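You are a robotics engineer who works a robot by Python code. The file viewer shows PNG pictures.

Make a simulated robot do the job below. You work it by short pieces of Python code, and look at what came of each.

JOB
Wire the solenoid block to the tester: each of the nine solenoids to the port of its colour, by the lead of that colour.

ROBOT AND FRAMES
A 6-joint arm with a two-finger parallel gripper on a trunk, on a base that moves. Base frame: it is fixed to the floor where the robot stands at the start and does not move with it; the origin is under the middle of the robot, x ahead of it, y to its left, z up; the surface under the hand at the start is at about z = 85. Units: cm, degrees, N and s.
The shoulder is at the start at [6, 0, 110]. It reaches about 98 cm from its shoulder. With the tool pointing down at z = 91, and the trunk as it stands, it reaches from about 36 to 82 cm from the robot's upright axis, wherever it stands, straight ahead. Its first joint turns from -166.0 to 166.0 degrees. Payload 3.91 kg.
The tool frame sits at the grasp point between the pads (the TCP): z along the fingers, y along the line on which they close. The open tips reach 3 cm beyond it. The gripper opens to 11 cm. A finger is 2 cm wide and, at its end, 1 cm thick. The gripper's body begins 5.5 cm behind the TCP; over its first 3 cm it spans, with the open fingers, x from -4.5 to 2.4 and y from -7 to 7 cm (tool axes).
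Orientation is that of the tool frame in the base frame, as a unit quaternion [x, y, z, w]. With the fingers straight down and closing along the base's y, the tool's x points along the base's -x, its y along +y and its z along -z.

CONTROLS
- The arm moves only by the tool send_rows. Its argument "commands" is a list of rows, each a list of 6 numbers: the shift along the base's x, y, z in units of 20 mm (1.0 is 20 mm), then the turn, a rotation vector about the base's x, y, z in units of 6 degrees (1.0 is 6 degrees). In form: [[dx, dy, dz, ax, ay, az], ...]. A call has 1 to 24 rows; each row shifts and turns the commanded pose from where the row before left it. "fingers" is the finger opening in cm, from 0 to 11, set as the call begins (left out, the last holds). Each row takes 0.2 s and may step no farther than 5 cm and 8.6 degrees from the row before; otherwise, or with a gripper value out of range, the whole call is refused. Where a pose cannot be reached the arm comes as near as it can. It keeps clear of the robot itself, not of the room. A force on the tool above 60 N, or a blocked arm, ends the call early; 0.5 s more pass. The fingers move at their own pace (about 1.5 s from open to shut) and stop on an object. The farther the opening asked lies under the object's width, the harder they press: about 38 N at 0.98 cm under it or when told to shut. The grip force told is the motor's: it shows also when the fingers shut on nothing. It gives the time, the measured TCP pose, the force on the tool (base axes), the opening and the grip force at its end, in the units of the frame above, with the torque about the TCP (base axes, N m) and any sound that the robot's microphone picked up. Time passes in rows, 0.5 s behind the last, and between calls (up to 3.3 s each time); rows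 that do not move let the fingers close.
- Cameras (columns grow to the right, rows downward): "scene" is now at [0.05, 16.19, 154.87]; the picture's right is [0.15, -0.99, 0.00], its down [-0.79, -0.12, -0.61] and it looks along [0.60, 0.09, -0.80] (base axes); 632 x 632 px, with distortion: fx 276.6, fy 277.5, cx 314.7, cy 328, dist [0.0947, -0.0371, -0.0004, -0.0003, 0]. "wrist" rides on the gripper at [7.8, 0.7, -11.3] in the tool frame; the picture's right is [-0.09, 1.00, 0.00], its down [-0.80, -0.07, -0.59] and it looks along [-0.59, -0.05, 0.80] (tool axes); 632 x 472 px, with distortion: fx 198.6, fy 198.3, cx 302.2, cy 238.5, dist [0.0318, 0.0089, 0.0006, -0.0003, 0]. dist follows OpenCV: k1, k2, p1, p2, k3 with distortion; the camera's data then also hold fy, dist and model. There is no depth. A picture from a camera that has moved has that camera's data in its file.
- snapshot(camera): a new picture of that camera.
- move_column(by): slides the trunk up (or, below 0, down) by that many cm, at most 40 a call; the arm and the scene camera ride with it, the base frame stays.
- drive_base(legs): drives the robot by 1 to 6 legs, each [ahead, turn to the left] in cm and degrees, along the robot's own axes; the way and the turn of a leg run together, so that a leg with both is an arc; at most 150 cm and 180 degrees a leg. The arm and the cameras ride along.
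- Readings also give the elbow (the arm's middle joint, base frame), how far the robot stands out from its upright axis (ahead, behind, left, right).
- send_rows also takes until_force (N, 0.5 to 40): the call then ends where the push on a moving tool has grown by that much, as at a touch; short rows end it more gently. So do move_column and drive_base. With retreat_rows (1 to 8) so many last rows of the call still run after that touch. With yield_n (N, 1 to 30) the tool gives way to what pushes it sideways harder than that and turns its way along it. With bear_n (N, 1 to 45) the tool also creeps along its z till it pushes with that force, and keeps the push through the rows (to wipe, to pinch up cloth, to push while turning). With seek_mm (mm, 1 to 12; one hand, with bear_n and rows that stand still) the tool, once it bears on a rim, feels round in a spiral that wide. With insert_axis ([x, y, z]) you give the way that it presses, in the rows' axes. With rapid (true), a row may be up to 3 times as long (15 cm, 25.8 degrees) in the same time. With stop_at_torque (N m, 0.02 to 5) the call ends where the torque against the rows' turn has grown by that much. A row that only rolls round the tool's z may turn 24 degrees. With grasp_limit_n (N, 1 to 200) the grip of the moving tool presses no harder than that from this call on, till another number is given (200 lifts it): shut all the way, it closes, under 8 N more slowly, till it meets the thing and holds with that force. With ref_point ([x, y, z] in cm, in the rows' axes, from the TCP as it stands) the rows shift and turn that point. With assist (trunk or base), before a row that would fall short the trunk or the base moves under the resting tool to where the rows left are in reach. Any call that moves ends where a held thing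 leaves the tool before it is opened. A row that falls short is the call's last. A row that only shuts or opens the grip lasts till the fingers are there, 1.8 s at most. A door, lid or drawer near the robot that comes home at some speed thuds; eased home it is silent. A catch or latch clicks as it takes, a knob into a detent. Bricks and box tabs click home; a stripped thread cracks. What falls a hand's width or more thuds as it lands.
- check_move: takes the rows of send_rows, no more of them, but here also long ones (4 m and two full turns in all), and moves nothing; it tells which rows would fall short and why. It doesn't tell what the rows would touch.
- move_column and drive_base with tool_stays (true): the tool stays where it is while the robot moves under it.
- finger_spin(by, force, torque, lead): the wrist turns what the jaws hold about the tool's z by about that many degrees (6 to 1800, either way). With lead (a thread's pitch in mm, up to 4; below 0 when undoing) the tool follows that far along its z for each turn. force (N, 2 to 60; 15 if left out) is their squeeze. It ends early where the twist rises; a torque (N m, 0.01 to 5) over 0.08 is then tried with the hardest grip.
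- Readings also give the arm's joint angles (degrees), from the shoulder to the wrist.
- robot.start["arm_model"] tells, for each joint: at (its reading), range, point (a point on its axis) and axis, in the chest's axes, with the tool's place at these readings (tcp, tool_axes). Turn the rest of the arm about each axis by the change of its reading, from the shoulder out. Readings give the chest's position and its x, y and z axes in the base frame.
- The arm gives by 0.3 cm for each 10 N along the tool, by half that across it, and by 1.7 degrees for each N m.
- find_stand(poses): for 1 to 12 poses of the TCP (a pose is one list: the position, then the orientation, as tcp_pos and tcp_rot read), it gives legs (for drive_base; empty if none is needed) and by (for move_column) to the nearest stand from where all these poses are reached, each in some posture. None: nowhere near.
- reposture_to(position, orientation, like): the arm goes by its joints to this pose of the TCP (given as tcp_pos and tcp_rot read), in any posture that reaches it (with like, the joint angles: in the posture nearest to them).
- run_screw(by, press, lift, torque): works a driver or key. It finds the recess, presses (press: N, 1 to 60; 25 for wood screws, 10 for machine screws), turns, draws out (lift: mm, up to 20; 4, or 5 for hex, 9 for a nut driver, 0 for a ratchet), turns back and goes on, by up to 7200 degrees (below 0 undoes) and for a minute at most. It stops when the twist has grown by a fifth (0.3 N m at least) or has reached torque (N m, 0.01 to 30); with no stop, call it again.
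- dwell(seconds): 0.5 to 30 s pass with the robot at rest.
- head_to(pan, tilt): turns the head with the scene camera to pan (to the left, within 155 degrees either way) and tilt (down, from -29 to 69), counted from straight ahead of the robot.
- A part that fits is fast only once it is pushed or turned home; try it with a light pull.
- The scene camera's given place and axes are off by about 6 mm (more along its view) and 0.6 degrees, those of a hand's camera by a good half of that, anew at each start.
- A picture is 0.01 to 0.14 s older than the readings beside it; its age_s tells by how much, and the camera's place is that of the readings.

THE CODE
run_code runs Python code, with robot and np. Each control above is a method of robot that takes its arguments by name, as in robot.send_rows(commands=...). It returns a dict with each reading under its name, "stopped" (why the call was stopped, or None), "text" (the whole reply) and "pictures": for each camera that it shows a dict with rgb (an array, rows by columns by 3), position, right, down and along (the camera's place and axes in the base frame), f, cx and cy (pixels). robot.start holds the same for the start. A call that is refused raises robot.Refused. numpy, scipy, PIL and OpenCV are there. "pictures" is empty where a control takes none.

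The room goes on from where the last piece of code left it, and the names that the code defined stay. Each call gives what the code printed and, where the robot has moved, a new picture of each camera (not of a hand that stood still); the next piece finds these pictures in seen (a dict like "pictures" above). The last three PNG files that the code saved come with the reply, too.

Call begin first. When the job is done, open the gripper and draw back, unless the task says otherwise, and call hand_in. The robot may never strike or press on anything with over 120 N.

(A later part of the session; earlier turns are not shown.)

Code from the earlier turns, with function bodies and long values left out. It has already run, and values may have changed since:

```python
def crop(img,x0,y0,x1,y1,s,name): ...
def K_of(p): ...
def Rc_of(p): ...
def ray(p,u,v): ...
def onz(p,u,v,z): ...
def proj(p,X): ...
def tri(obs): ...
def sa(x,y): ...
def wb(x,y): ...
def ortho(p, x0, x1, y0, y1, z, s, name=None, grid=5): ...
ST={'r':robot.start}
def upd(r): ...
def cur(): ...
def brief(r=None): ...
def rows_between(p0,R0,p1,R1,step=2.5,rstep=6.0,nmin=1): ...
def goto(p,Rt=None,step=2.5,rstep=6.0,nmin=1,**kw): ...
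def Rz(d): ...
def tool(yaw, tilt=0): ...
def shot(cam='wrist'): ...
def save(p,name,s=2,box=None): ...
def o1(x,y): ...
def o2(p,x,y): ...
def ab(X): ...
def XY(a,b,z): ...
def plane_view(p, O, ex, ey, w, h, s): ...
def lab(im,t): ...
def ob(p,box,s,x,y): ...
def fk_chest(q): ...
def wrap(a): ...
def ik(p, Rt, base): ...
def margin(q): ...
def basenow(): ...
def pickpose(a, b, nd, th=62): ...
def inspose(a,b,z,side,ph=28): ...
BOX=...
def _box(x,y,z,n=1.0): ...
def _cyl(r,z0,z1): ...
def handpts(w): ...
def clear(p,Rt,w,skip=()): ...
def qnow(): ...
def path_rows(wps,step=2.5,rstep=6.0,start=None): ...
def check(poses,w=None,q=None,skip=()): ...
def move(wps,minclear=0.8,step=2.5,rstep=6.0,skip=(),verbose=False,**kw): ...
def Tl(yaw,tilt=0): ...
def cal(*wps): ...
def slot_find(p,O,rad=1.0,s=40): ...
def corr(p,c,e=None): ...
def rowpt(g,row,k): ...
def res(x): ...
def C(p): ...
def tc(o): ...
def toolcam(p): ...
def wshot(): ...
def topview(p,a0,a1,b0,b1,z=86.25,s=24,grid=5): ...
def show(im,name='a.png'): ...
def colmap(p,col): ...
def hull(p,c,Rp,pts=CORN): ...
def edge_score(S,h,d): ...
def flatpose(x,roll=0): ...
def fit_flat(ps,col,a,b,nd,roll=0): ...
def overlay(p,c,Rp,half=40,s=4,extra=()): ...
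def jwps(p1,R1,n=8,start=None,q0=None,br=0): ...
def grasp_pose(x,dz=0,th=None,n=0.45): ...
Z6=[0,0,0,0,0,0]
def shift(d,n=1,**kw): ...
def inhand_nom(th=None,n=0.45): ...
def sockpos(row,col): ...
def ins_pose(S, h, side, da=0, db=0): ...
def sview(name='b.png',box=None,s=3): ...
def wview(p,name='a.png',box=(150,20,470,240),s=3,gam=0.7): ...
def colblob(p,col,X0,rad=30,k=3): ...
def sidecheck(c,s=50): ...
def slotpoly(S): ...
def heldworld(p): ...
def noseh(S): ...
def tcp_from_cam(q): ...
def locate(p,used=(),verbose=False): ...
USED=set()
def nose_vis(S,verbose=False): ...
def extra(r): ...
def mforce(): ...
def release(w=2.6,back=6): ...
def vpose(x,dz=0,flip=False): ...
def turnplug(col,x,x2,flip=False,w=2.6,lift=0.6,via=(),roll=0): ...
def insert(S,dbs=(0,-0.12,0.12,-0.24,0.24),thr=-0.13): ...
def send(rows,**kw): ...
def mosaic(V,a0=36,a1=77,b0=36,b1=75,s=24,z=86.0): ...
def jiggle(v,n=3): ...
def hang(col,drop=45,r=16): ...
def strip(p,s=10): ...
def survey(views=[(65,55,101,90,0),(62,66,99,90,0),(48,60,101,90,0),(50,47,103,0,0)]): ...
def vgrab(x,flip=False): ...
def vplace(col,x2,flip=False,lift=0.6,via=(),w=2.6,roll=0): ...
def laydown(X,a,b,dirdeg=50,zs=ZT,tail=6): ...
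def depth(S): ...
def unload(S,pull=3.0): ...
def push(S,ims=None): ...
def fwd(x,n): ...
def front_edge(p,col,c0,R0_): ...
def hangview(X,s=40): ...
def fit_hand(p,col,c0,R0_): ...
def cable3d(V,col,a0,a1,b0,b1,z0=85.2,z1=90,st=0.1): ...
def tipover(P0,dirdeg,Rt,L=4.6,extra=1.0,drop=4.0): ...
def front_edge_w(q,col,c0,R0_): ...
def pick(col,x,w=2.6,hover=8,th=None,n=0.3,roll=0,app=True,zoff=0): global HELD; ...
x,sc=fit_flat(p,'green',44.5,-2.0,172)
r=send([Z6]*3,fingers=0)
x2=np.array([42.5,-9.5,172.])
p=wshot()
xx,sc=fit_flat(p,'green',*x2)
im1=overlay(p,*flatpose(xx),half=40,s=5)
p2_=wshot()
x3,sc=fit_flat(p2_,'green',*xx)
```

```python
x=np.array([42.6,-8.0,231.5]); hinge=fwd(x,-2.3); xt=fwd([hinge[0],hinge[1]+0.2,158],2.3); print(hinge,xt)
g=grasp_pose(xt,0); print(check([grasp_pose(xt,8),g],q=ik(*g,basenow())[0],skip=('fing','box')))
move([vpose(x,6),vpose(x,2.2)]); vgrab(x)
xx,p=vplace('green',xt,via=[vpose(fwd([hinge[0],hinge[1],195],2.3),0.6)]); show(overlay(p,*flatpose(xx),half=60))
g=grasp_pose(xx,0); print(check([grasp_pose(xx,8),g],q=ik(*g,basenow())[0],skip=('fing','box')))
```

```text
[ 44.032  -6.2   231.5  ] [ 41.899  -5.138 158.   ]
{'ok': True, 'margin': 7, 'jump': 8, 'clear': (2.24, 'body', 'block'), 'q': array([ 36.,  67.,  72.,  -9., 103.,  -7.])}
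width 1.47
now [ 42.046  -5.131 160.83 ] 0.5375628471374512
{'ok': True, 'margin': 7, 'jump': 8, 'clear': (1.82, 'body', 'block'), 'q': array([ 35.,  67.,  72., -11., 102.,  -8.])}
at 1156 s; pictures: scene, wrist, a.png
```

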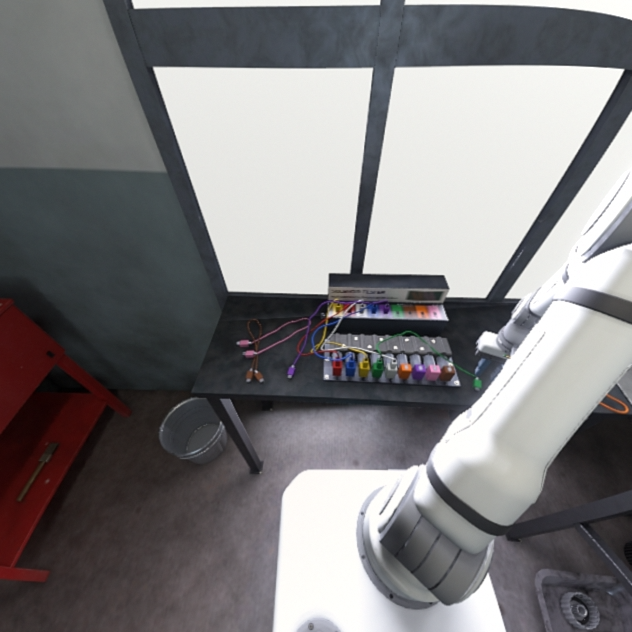

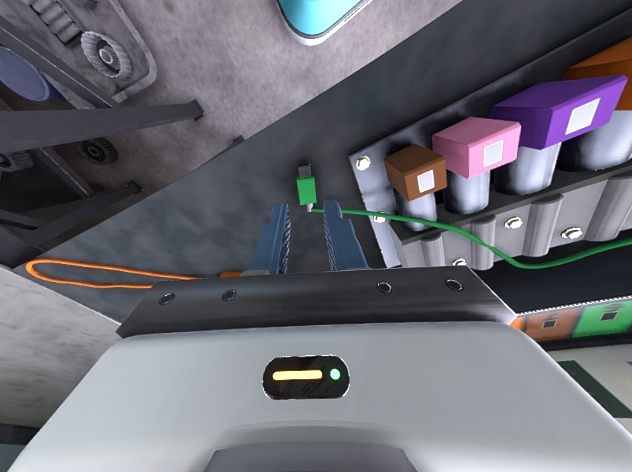

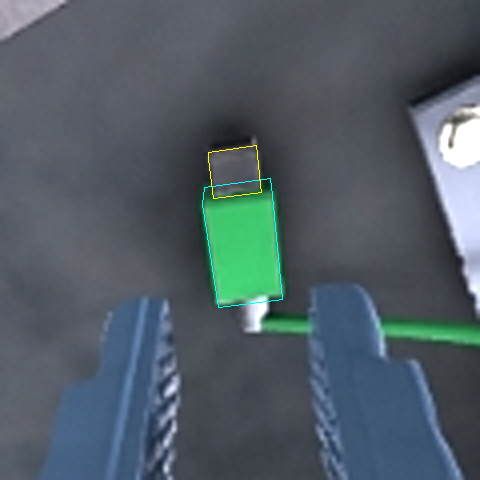

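```python
move([(XY(43,-7,99),None)])
pick('green',xx,hover=6)
S=sockpos(1,'green')
move([(XY(45,-6,103),Tl(-15,-35))],step=1.2,verbose=True)
move(jwps(*ins_pose(XY(55,24,92.2),20,-1),n=12),verbose=True,step=1.5,rstep=5)
move([ins_pose(S,12,-1,da=-2,db=8),ins_pose(S,6,-1),ins_pose(S,1.1,-1)],step=1.2,verbose=True)
d,x,n,q=nose_vis(S,True); print(d,x,n,ST['r']['wrist_force'])
show(overlay(q,*heldworld(q),half=40,s=5,extra=[slotpoly(S)]),'c.png'); sview(s=4,box=(270,260,500,400));
```

```text
{'ok': True, 'margin': 9, 'jump': 4, 'clear': (4.28, 'body', 'block'), 'q': array([ 35.,  61.,  74., -11., 106.,  -9.])}
refit [ 42.073  -5.048 161.005] 0.57 -0.04
refit [ 42.07   -5.218 160.835] 0.57 -0.02
dz at touch -0.21 True
width 1.49
in hand (array([0.3  , 0.045, 0.   ]), np.float64(0.5596952188913824)) width 1.49
{'ok': True, 'margin': 13, 'jump': 2, 'clear': (2.99, 'body', 'block'), 'q': array([ 35.,  39.,  88., -10.,  87., -13.])}
{'ok': True, 'margin': 29, 'jump': 4, 'clear': (11.4, 'fing', 'socks'), 'q': array([  14.,   17.,   98.,   29.,   73., -112.])}
{'ok': True, 'margin': 42, 'jump': 1, 'clear': (1.8, 'fing', 'panel'), 'q': array([  22.,   42.,   88.,   30.,   63., -125.])}
[(0, 3), (1, 1), (1, 2), (1, 3)] [ 0.107  0.045  0.012  0.04  -0.074  0.059] 0.17209306805273172
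[-0.007  0.025  0.828] [0.    0.045 0.   ] 4 [0.4, -0.1, -0.6]
at 1182 s; pictures: scene, wrist, a.png, c.png, b.png
```

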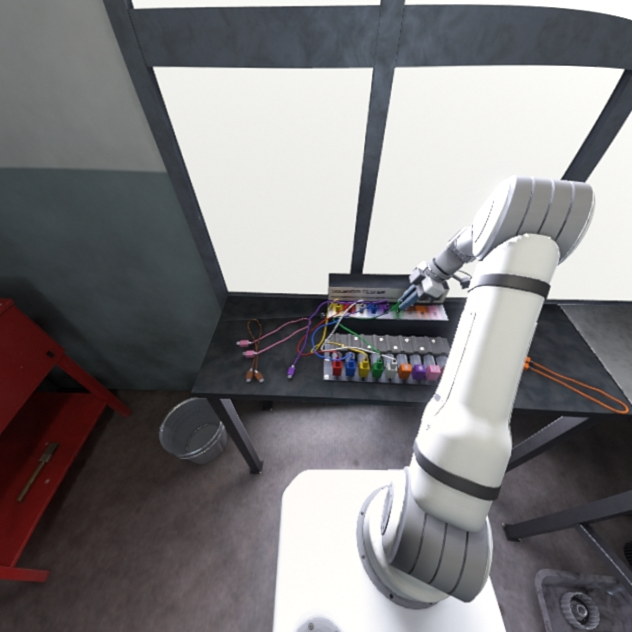

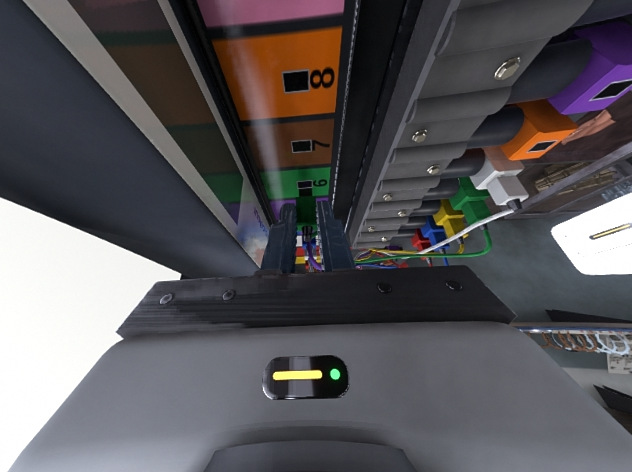

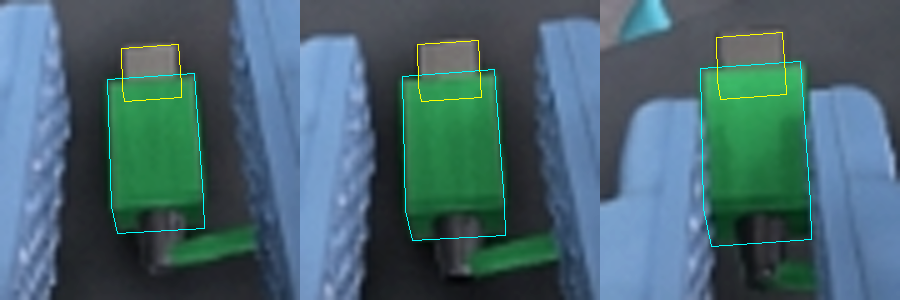

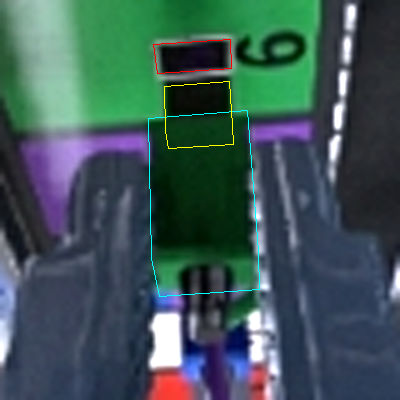

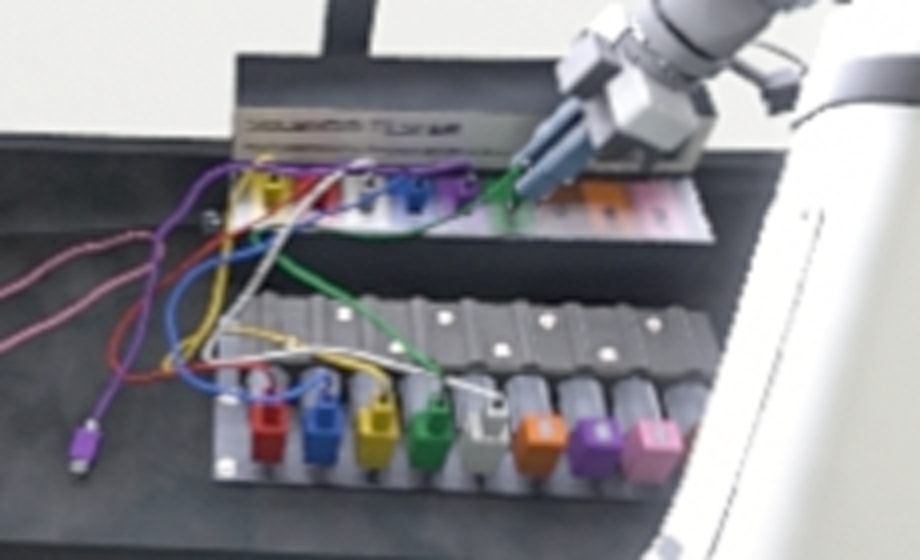

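```python
insert(S,dbs=(0.08,-0.05,0.2,-0.18,0.32)); release(); USED.add((1,3))
move([(XY(56,5,110),None),(XY(52,-10,108),Tl(0,0)),(XY(50,-23,99),Tl(-70,0))],verbose=True); p=wshot()
show(topview(p,38,60,-34,-8,s=25),'b.png')
```

```text
near 0.08 [0.015 0.027 0.705] [0.    0.045 0.   ] 3
touch [ 0.002  0.107 -0.339] [0.    0.045 0.   ] 3 [0.0, -0.5, 1.0]
HEARD snap
push [ 0.21  2.28 17.52] [0.4, 0.08, 0.03] -0.932 ['snap']
pull test F [ 2.03 -0.18 -4.54] depth -0.932 -> -0.968
{'ok': True, 'margin': 39, 'jump': 6, 'clear': (4.8, 'fing', 'panel'), 'q': array([49., 44., 79.,  0., 57., 24.])}
at 1213 s; pictures: scene, wrist, a.png, b.png
```

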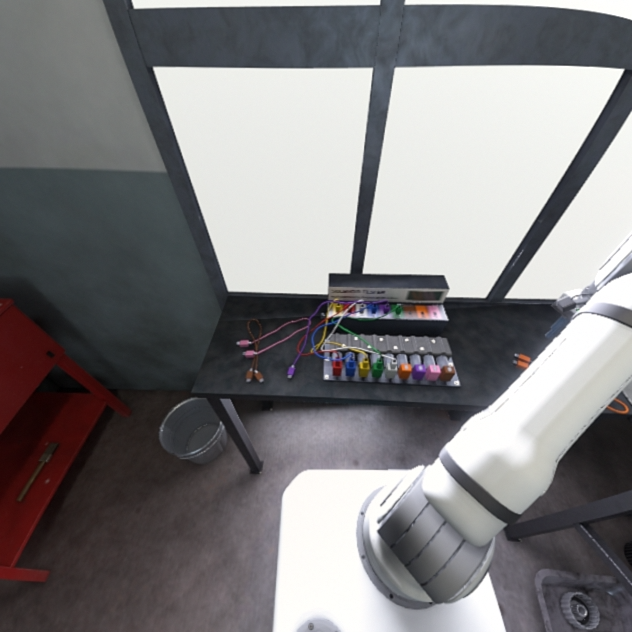

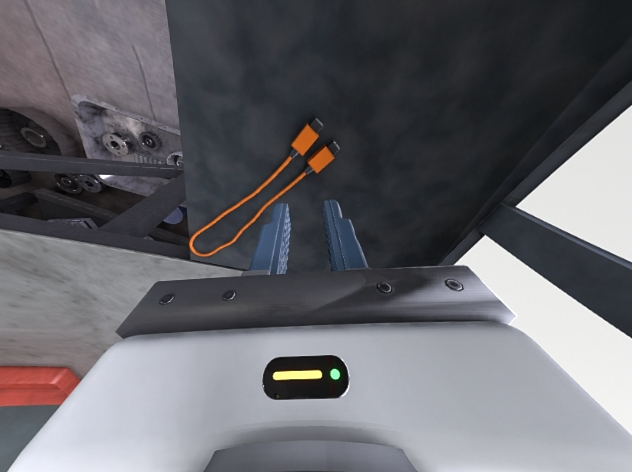

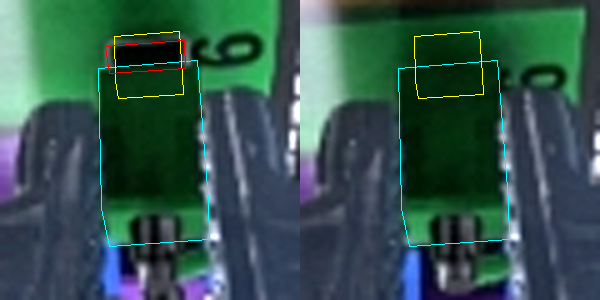

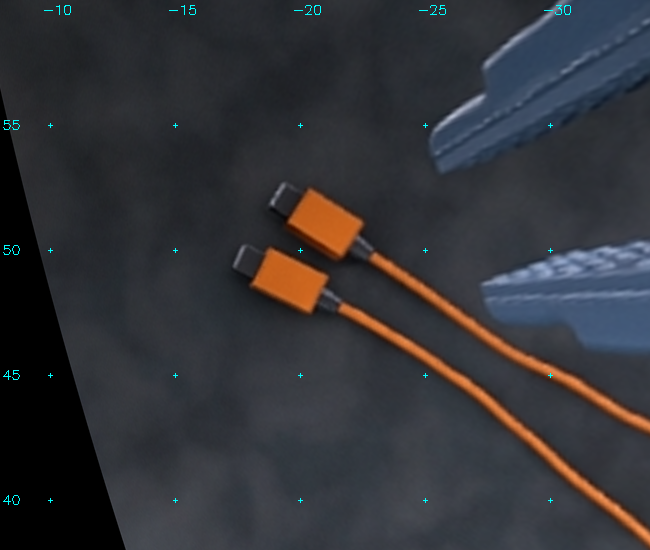

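```python
xa,sc=fit_flat(p,'orange',48.8,-19.6,66); print(xa,sc); xb_,sc=fit_flat(p,'orange',51.2,-21,59); print(xb_,sc)
def lat(x,d): return np.array([x[0]-d*np.sin(np.radians(x[2])),x[1]+d*np.cos(np.radians(x[2])),x[2]])
g=fwd(lat(xa,0.3),0.9)
move([vpose(g,2.0)],fingers=2.4); p=wshot(); xa2,sc=fit_flat(p,'orange',*xa); print(xa2,sc); im1=overlay(p,*flatpose(xa2),half=40,s=5)
dl=(xa2[:2]-xa[:2])@np.array([-np.sin(np.radians(xa[2])),np.cos(np.radians(xa[2]))]); g=lat(g,dl*.6)
move([vpose(g,1.3)],minclear=0.3); r=goto(*vpose(g,0),step=0.12,until_force=3); print('tips at',cur()[0][2]-3); p=wshot()
show(np.hstack([im1,overlay(p,*flatpose(xa),half=40,s=5)]))
```

```text
[ 48.8   -19.663  63.553] 0.7274004817008972
[ 51.138 -21.106  57.239] 0.7152684330940247
[ 48.821 -19.691  63.625] 0.5367155075073242
tips at 86.17
at 1218 s; pictures: scene, wrist, a.png
```

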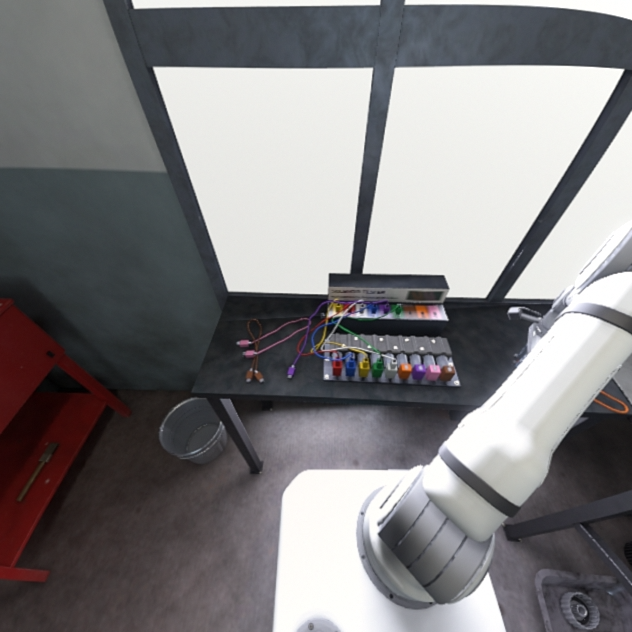

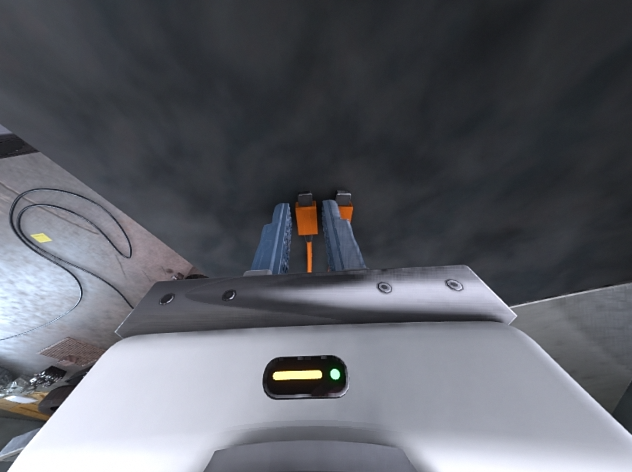

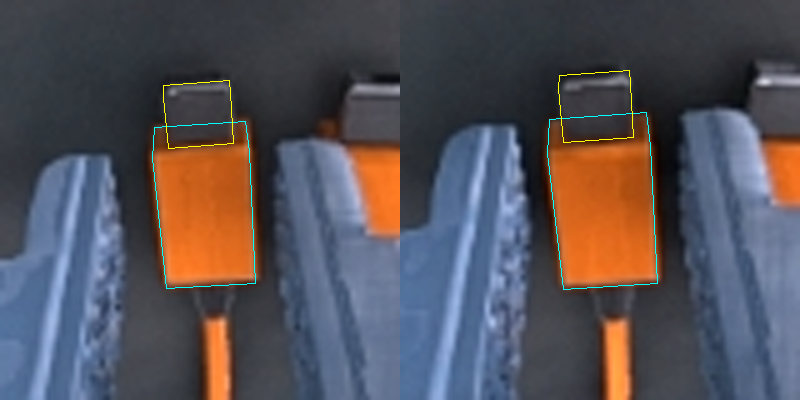

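```python
shift([0,0,0.25]); yv=cur()[1].apply([0,1,0]); shift(-yv*0.27,2)
r=shift([0,0,-1.3],12,until_force=3); print('tips at',cur()[0][2]-3); p=wshot(); show(overlay(p,*flatpose(xa),half=40,s=5))
```

```text
tips at 86.2
at 1220 s; pictures: scene, wrist, a.png
```

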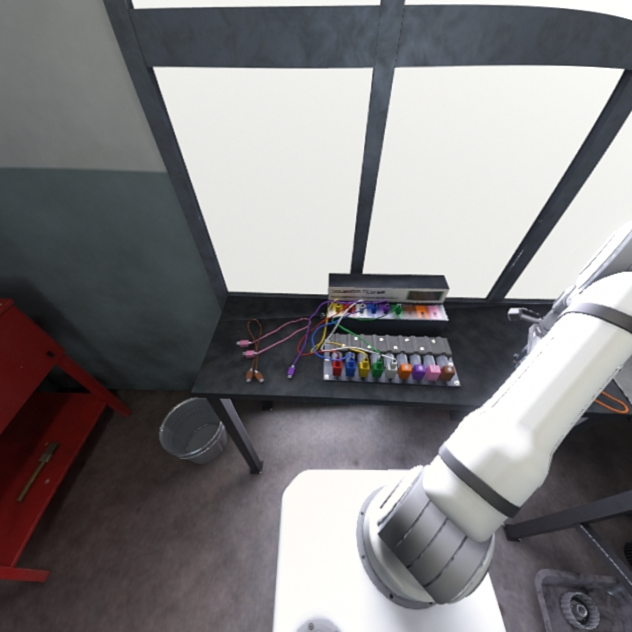

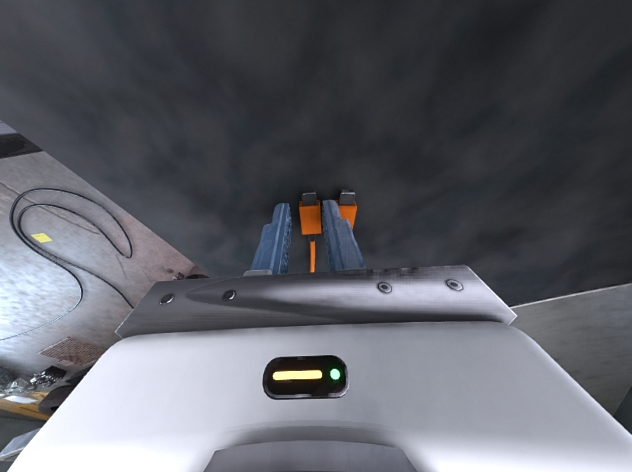

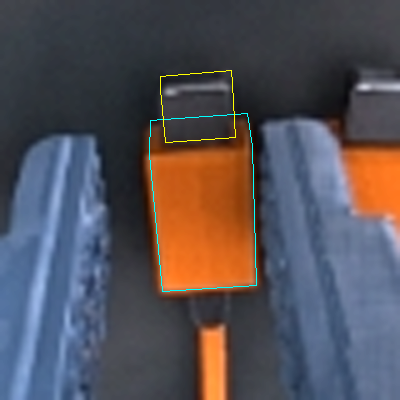

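```python
shift([0,0,0.8],2); send([Z6]*2,fingers=1.8); g=fwd(lat(xa,0.15),2.6)
move([vpose(g,1.3)],minclear=0.3,step=0.7); r=goto(*vpose(g,0),step=0.12,until_force=3); print('tips at',cur()[0][2]-3)
assert cur()[0][2]-3<85.4
r=send([Z6]*3,fingers=0); print(r['width']); p=wshot(); im1=overlay(p,*flatpose(xa),half=40,s=5)
xt=np.array([42.3,-8,155.]); shift([0,0,0.5],2)
move([vpose(fwd([49,-14,75],2.6),0.5),vpose(fwd([45,-10,120],2.6),0.5),vpose(fwd(xt,2.6),0.5)],minclear=0.2,step=1.0,rstep=5)
goto(*vpose(fwd(xt,2.6),0),step=0.15,until_force=3); send([Z6]*3,fingers=2.6); shift([0,0,5],4)
move([(XY(48,-14,99),Tl(-20,0))]); p=wshot(); XO2,sc=fit_flat(p,'orange',*xt); print(XO2,sc); show(topview(p,35,58,-34,-2,s=22),'b.png'); show(im1)
```

```text
tips at 85.3
1.0
[ 41.822  -8.548 100.841] 0.6762298941612244
at 1238 s; pictures: scene, wrist, b.png, a.png
```

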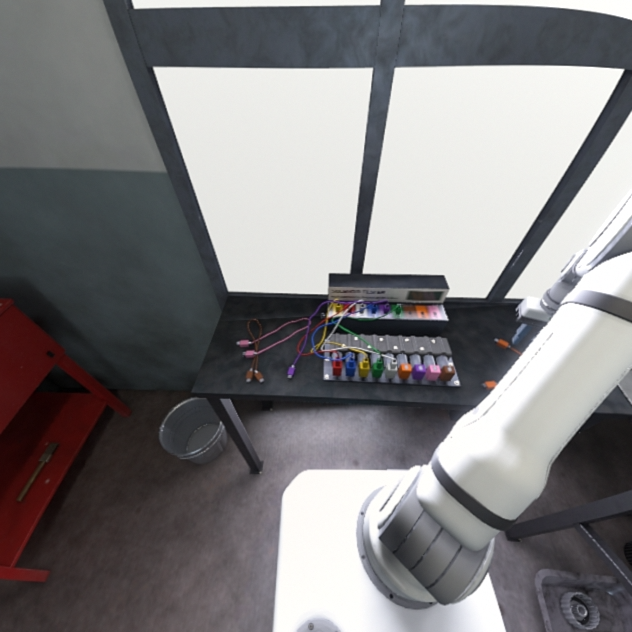

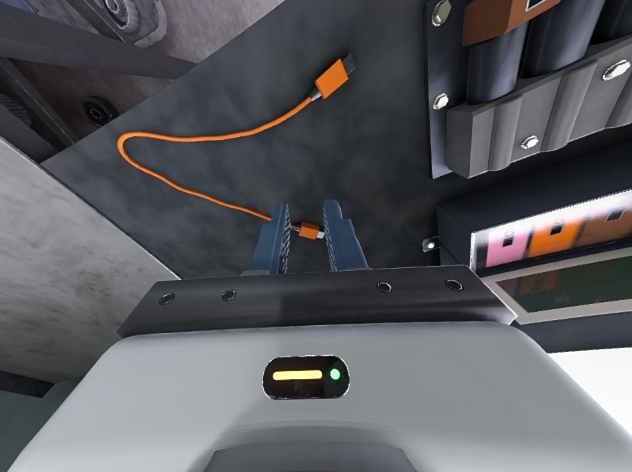

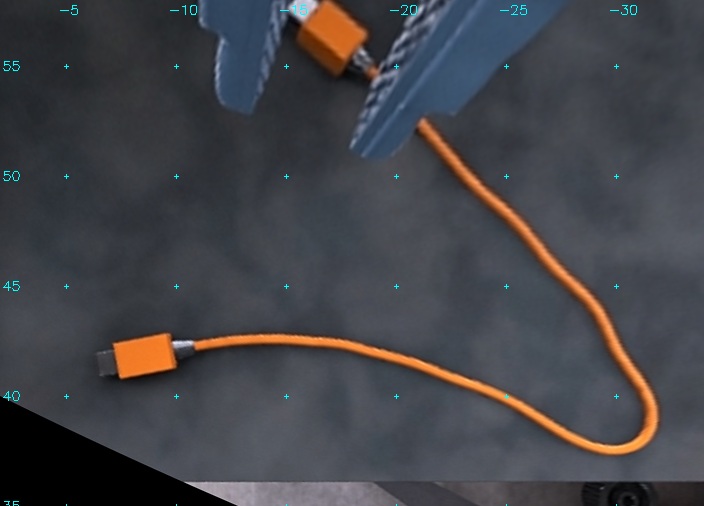

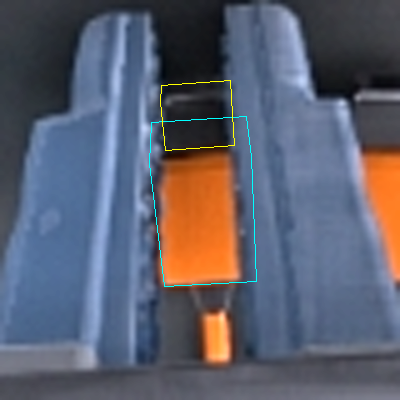

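```python
move([(XY(56,-19,98),Tl(-100,0))]); p=wshot(); x,sc=fit_flat(p,'orange',56.3,-16.9,52); print(x,sc)
pick('orange',x,n=0.35)
move([(XY(54,-11,100),Tl(-115,-40)),(XY(50,0,102),Tl(-90,0))],step=1.0,verbose=True)
move([(XY(47,4,102),Tl(0,0))],step=1.0,rstep=4)
S=sockpos(0,'orange')
move([ins_pose(S,6,-1,db=-4),ins_pose(S,3,-1),ins_pose(S,1.1,-1)],step=1.0,rstep=4,verbose=True)
d,x,n,q=nose_vis(S,True); print(d,x,n,ST['r']['wrist_force'])
show(overlay(q,*heldworld(q),half=40,s=5,extra=[slotpoly(S)]),'c.png')
```

```text
[ 56.348 -17.294  47.98 ] 0.7166452407836914
{'ok': True, 'margin': 34, 'jump': 3, 'clear': (8.15, 'fing', 'table'), 'q': array([59., 59., 73., 60., 81., 47.])}
refit [ 56.536 -17.28   49.716] 0.57 0.0
refit [ 56.413 -17.16   49.678] 0.55 0.02
dz at touch -0.15 True
width 1.46
in hand (array([-0.2  ,  0.045,  0.   ]), np.float64(0.6101199452897114)) width 1.46
{'ok': True, 'margin': 36, 'jump': 4, 'clear': (3.68, 'fing', 'table'), 'q': array([ 30.,  25., 108.,   0.,  47.,  63.])}
{'ok': True, 'margin': 22, 'jump': 6, 'clear': (2.25, 'fing', 'socks'), 'q': array([  30.,   26.,  125.,   34.,   48., -144.])}
[(0, 1), (0, 2), (0, 3)] [ 0.072  0.071 -0.003  0.021 -0.055  0.017] 0.19734642511770062
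[ 0.097 -0.195  1.21 ] [0.    0.045 0.   ] 3 [-0.1, 0.5, 0.5]
at 1272 s; pictures: scene, wrist, a.png, c.png
```

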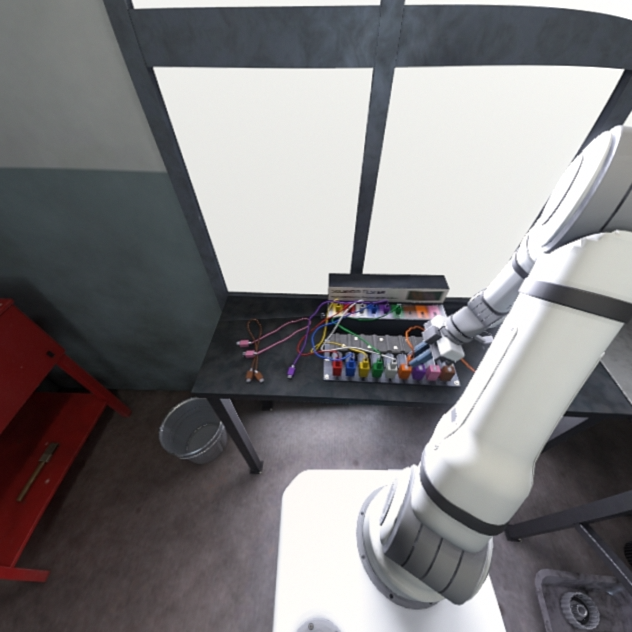

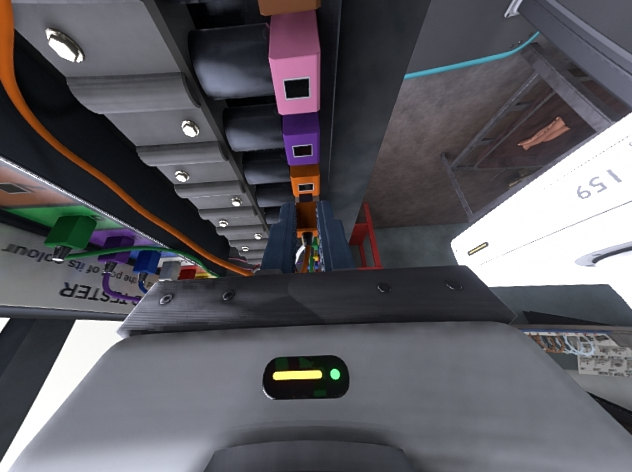

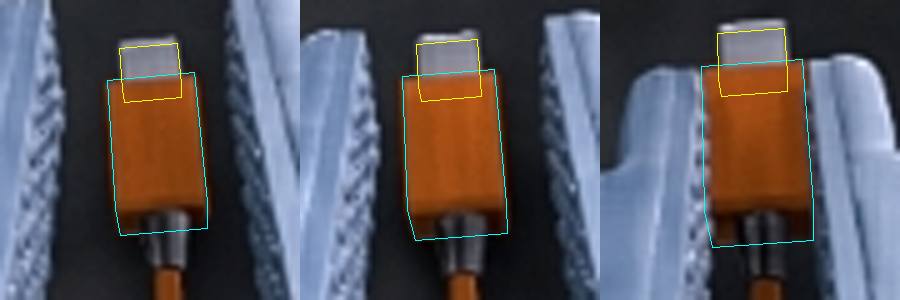

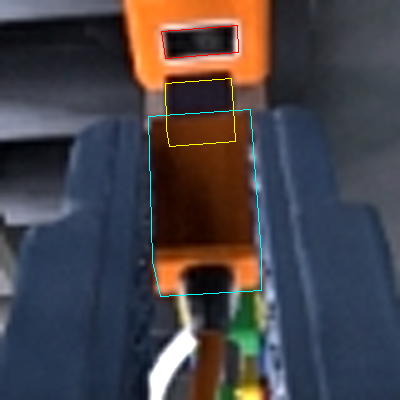

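```python
insert(S,dbs=(0.07,-0.06,0.2,-0.18,0.32)); release(); USED.add((0,3))
move([(XY(43,6,110),None),(XY(45,-4,108),Tl(0,0)),(XY(48,-8,99),Tl(0,0))],verbose=True); p=wshot()
show(topview(p,34,56,-22,8,s=25),'b.png')
```

```text
near 0.07 [0.107 0.088 0.489] [0.    0.045 0.   ] 2
touch [ 0.036  0.079 -0.165] [0.    0.045 0.   ] 2 [2.7, 0.3, -1.1]
HEARD snap
push [ 1.99  2.77 17.66] [0.34, 0.05, -0.06] -0.896 ['snap']
pull test F [ 2.63  0.49 -2.54] depth -0.896 -> -0.867
{'ok': True, 'margin': 28, 'jump': 7, 'clear': (8.36, 'fing', 'block'), 'q': array([ 39.,  30., 104.,  -0.,  46., -36.])}
at 1294 s; pictures: scene, wrist, a.png, b.png
```

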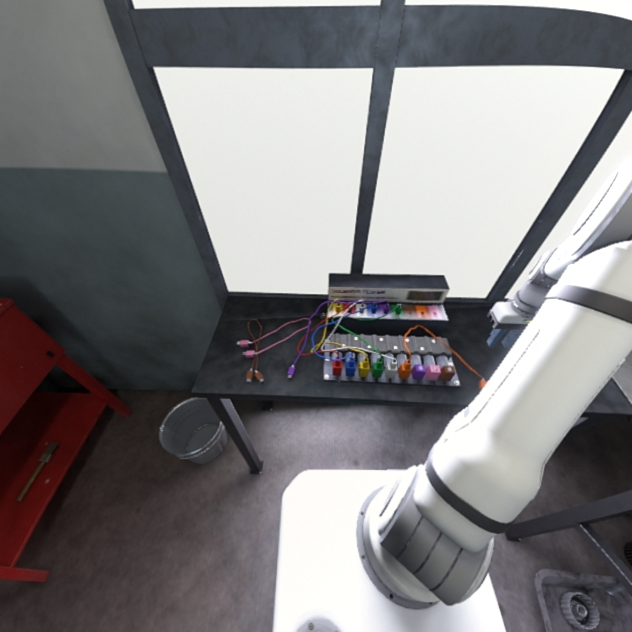

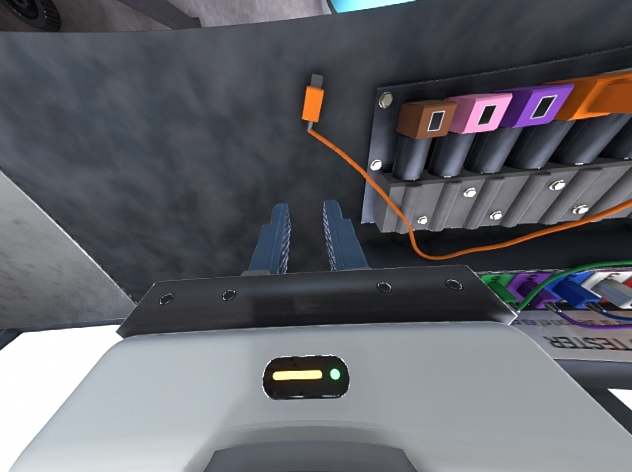

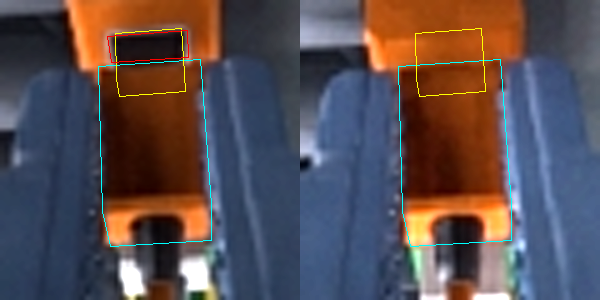

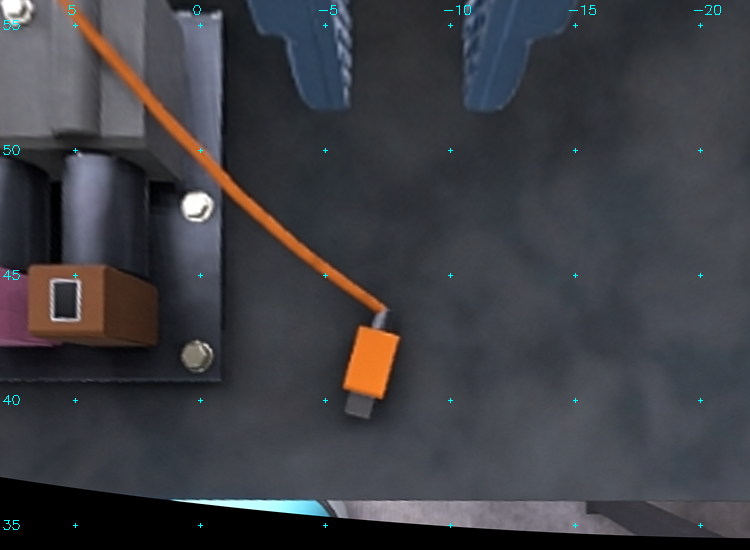

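```python
x,sc=fit_flat(p,'orange',41.5,-6.9,167); print(x,sc)
pick('orange',x,hover=6,n=0.35)
S=sockpos(1,'orange')
move([(XY(45,-6,103),Tl(-15,-35))],step=1.2,verbose=True)
move(jwps(*ins_pose(XY(53,16,92.2),20,-1),n=12),verbose=True,step=1.5,rstep=5)
move([ins_pose(S,12,-1,da=-5,db=7),ins_pose(S,6,-1,da=-1.5),ins_pose(S,1.1,-1)],step=1.2,verbose=True)
d,x,n,q=nose_vis(S,True); print(d,x,n,ST['r']['wrist_force'])
show(overlay(q,*heldworld(q),half=40,s=5,extra=[slotpoly(S)]),'c.png'); sview(s=4,box=(270,260,500,400));
```

```text
[ 41.517  -6.83  165.016] 0.6647932529449463
{'ok': True, 'margin': 9, 'jump': 4, 'clear': (4.88, 'body', 'block'), 'q': array([ 35.,  60.,  74., -15., 106., -12.])}
refit [ 41.427  -6.698 164.948] 0.58 -0.02
refit [ 41.551  -6.729 164.704] 0.58 -0.02
dz at touch -0.19 True
width 1.48
in hand (array([0.06 , 0.045, 0.   ]), np.float64(0.5131236111097663)) width 1.48
{'ok': True, 'margin': 13, 'jump': 2, 'clear': (3.63, 'body', 'block'), 'q': array([ 35.,  39.,  88.,  -9.,  87., -13.])}
{'ok': True, 'margin': 28, 'jump': 4, 'clear': (11.62, 'fing', 'socks'), 'q': array([  24.,   18.,   97.,   27.,   77., -119.])}
{'ok': True, 'margin': 39, 'jump': 1, 'clear': (1.8, 'fing', 'panel'), 'q': array([  28.,   46.,   81.,   27.,   68., -129.])}
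[(0, 1), (0, 2), (1, 0), (1, 1)] [-0.01   0.067 -0.03   0.011 -0.049  0.004] 0.14318091261083055
[0.01  0.019 0.961] [0.    0.045 0.   ] 4 [0.4, -0.4, 0.0]
at 1320 s; pictures: scene, wrist, a.png, c.png, b.png
```

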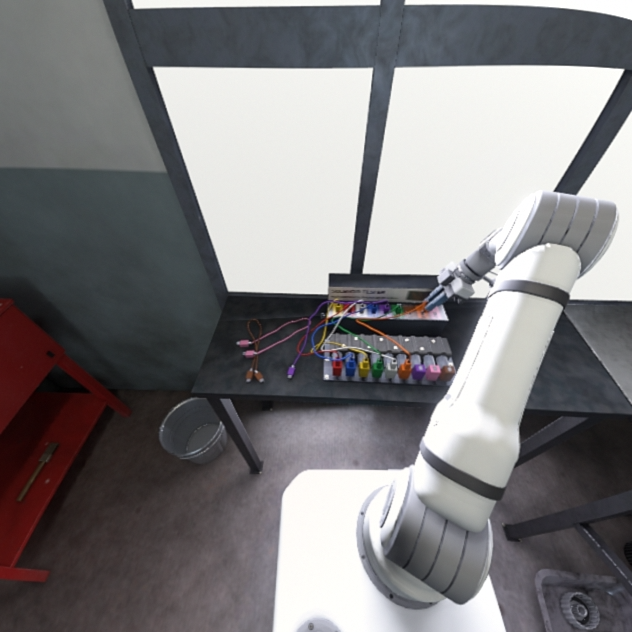

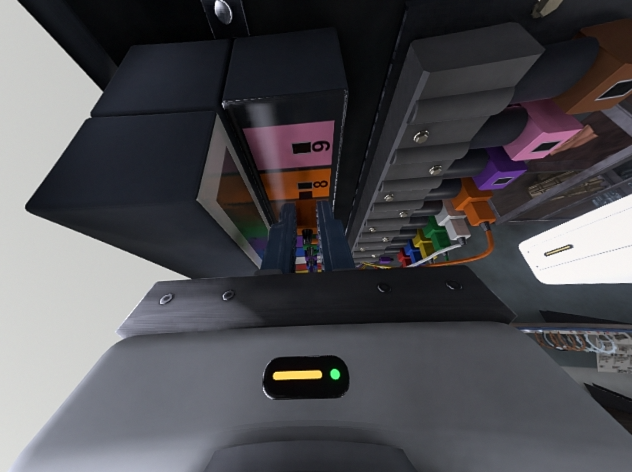

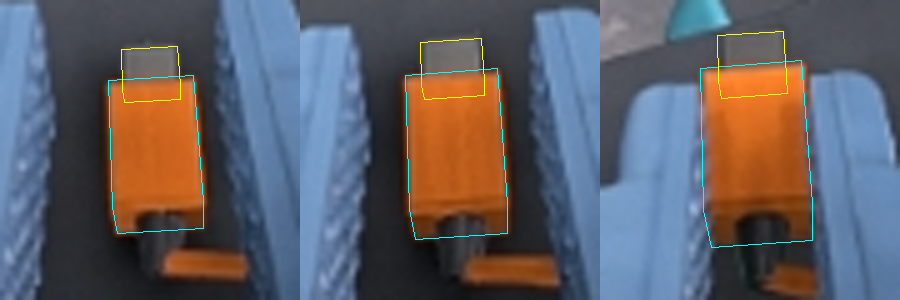

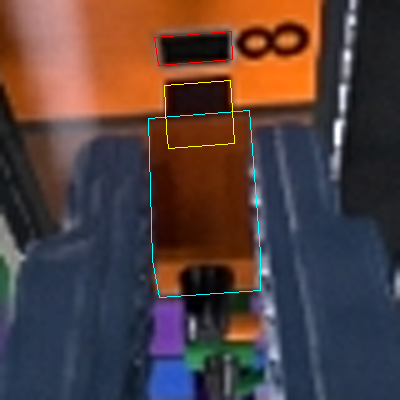

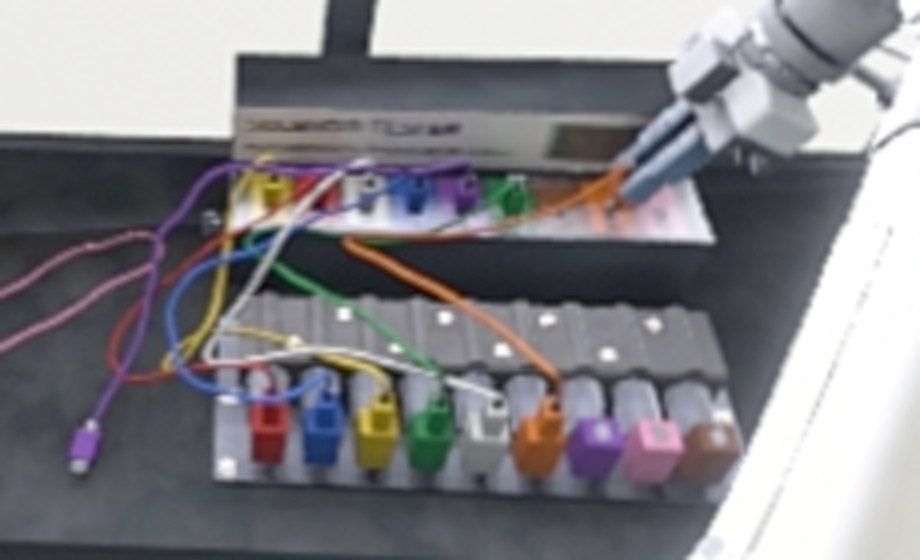

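```python
insert(S,dbs=(0.08,-0.05,0.2,-0.18,0.32)); release(); USED.add((1,1))
move([(XY(56,0,114),None),(XY(46,20,114),Tl(45,0)),(XY(42,48,112),Tl(10,0)),(XY(44,50,98),Tl(10,0))],verbose=True); p=wshot()
x,sc=fit_flat(p,'purple',43.4,47,174); print(x,sc)
assert np.linalg.norm(x[:2]-[43.4,47])<1
h=fwd(x,-2.3); xx,p=turnplug('purple',x,fwd([h[0],h[1],208],2.3)); show(overlay(p,*flatpose(xx),half=60),'b.png')
```

```text
near 0.08 [0.056 0.103 0.608] [0.    0.045 0.   ] 3
touch [ 0.006  0.064 -0.341] [0.    0.045 0.   ] 3 [-0.1, -0.3, 0.9]
HEARD snap
push [-1.12 -1.7  16.87] [0.19, 0.04, 0.04] -0.889 ['snap']
push [-1.42 -1.38 20.76] [0.27, 0.03, 0.05] -0.904 ['snap', None]
pull test F [ 0.47 -2.8  -3.52] depth -0.903 -> -0.897
{'ok': True, 'margin': 29, 'jump': 11, 'clear': (5.36, 'fing', 'panel'), 'q': array([-32.,  26., 115.,   0.,  40.,  26.])}
[ 43.302  46.937 174.18 ] 0.6276315450668335
refit [ 43.099  47.095 171.56 ] 0.5176334381103516
width 1.46
now [ 43.879  45.745 207.767] 0.5505350232124329
at 1360 s; pictures: scene, wrist, a.png, b.png
```

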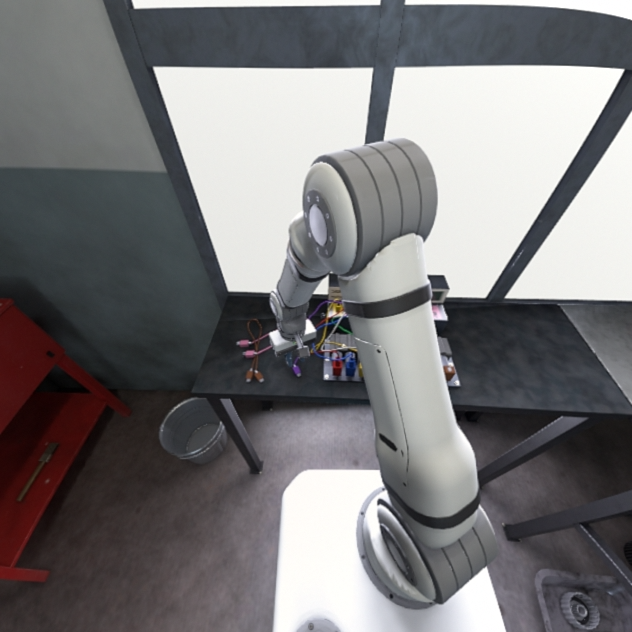

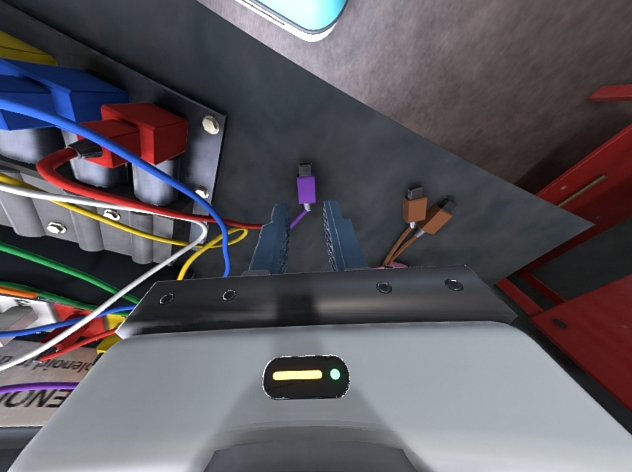

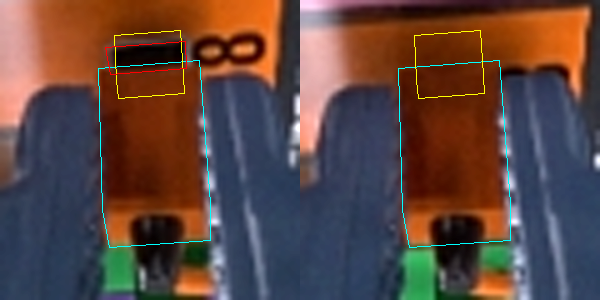

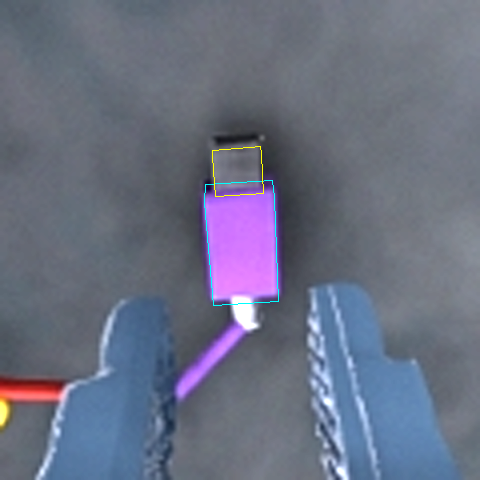

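```python
move([(XY(44,48,101),None)])
pick('purple',xx,n=0.35)
S=sockpos(0,'purple')
move([(XY(45,47,104),Tl(28,-42))],step=1.2,verbose=True)
move(jwps(*ins_pose(XY(50,34,90.4),26,-1),n=12),verbose=True,step=1.5,rstep=5); brief()
move([ins_pose(S,24,-1,da=4,db=8),ins_pose(S,10,-1,da=1,db=2),ins_pose(S,5,-1),ins_pose(S,1.1,-1)],step=1.2,verbose=True)
d,x,n,q=nose_vis(S,True); print(d,x,n,ST['r']['wrist_force'])
show(overlay(q,*heldworld(q),half=40,s=5,extra=[slotpoly(S)]),'c.png'); sview(s=4,box=(270,260,500,400));
```

```text
{'ok': True, 'margin': 7, 'jump': 3, 'clear': (8.15, 'fing', 'table'), 'q': array([-27.,  58.,  76.,   2., 108.,   2.])}
refit [ 43.718  45.355 207.664] 0.57 -0.02
refit [ 43.615  45.44  207.69 ] 0.56 -0.02
dz at touch -0.14 True
width 1.49
in hand (array([-0.   ,  0.045,  0.   ]), np.float64(0.5098462356512384)) width 1.49
{'ok': True, 'margin': 12, 'jump': 2, 'clear': (4.08, 'fing', 'table'), 'q': array([-28.,  40.,  88.,   2.,  95.,   2.])}
{'ok': True, 'margin': 21, 'jump': 4, 'clear': (12.11, 'wrist', 'wall'), 'q': array([   3.,    7.,  105.,   30.,   71., -101.])}
t 1381.9 pos [42.63, 41.38, 120.81] rot [0.751, -0.614, -0.186, -0.153] F [1.1, -0.2, 0.0] M [-0.01, 0.0, -0.05] w 1.49 g 37.9 q [3.1, 7.2, 0.0, 104.6, 29.7, 70.9, -100.6] stop None {}
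{'ok': True, 'margin': 26, 'jump': 2, 'clear': (2.45, 'fing', 'socks'), 'q': array([  34.,   28.,  121.,   31.,   51., -145.])}
[(0, 0), (0, 1), (0, 2)] [ 0.03   0.103  0.013  0.043 -0.028  0.014] 0.12425847545949864
[ 0.079 -0.049  1.06 ] [0.    0.045 0.   ] 3 [0.3, 0.8, 0.3]
at 1390 s; pictures: scene, wrist, a.png, c.png, b.png
```

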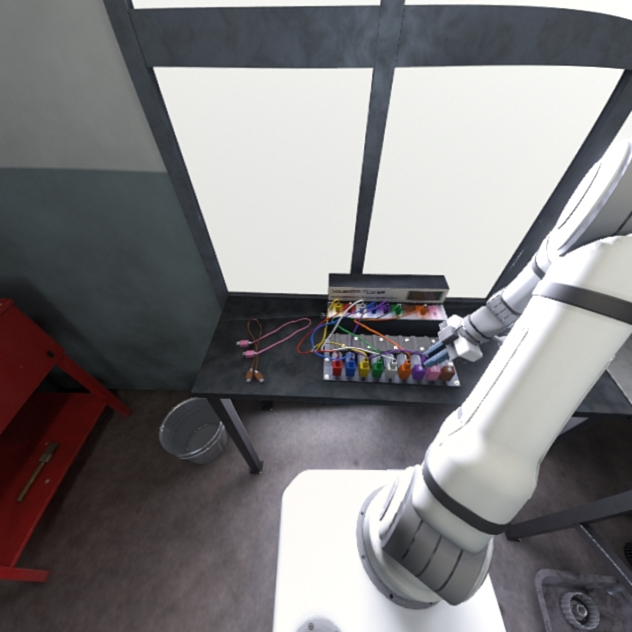

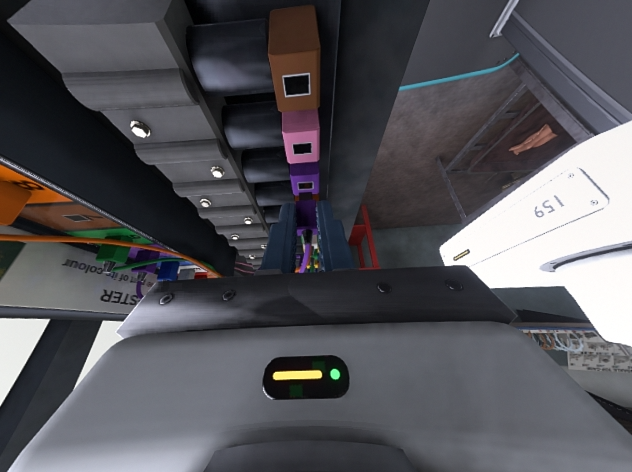

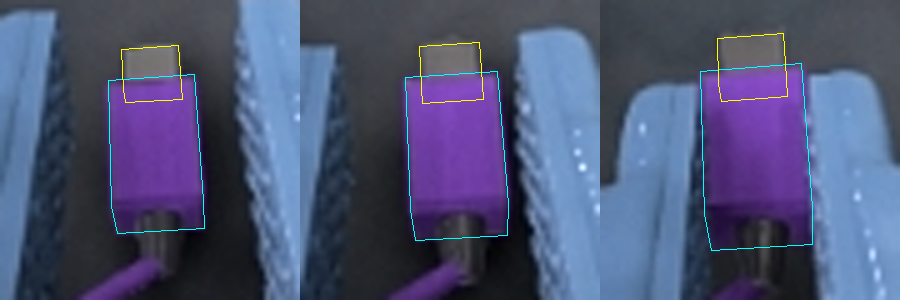

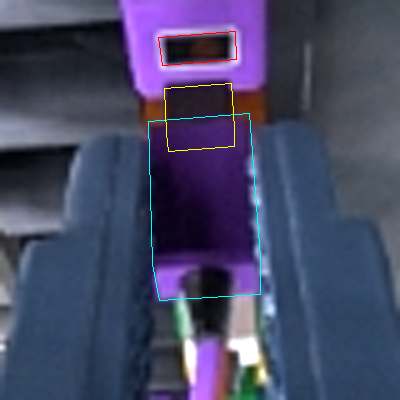

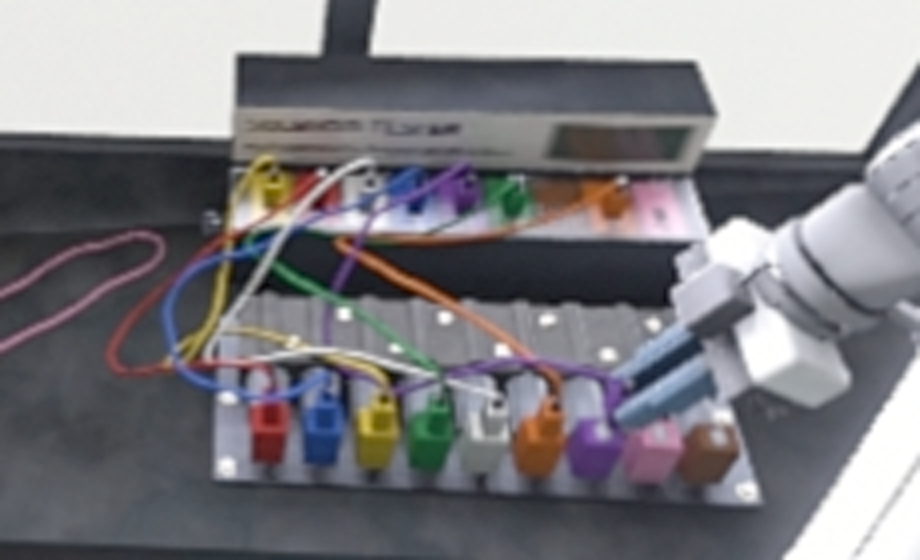

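```python
insert(S,dbs=(0.07,-0.06,0.2,-0.18,0.32)); release(); USED.add((0,2))
move([(XY(43,3,114),None),(XY(46,25,114),Tl(60,0))])
V=survey([(60,58,101,90,0),(46,62,99,90,0),(50,56,101,0,0)]); show(mosaic(V,a1=70,b1=70,b0=38,s=25),'b.png')
```

```text
near 0.07 [0.07  0.047 0.671] [0.    0.045 0.   ] 3
touch [-0.029  0.085 -0.101] [0.    0.045 0.   ] 2 [0.9, -0.1, 1.6]
near -0.06 [-0.035 -0.007  0.526] [0.    0.045 0.   ] 2
touch [ 0.028  0.019 -0.375] [0.    0.045 0.   ] 2 [-1.7, 1.3, 1.4]
HEARD snap
push [-2.53 -0.79  0.18] [-0.02, 0.12, 0.09] -0.976 ['snap']
push [-0.67  1.03  6.09] [0.13, 0.05, 0.04] -0.963 ['snap', None]
push [-0.81  2.91 12.35] [0.27, 0.11, 0.0] -0.969 ['snap', None, None]
push [-0.87  4.1  18.18] [0.38, 0.15, -0.02] -0.961 ['snap', None, None, None]
pull test F [-1.09  2.33 -2.93] depth -0.96 -> -0.973
at 1430 s; pictures: scene, wrist, a.png, b.png
```

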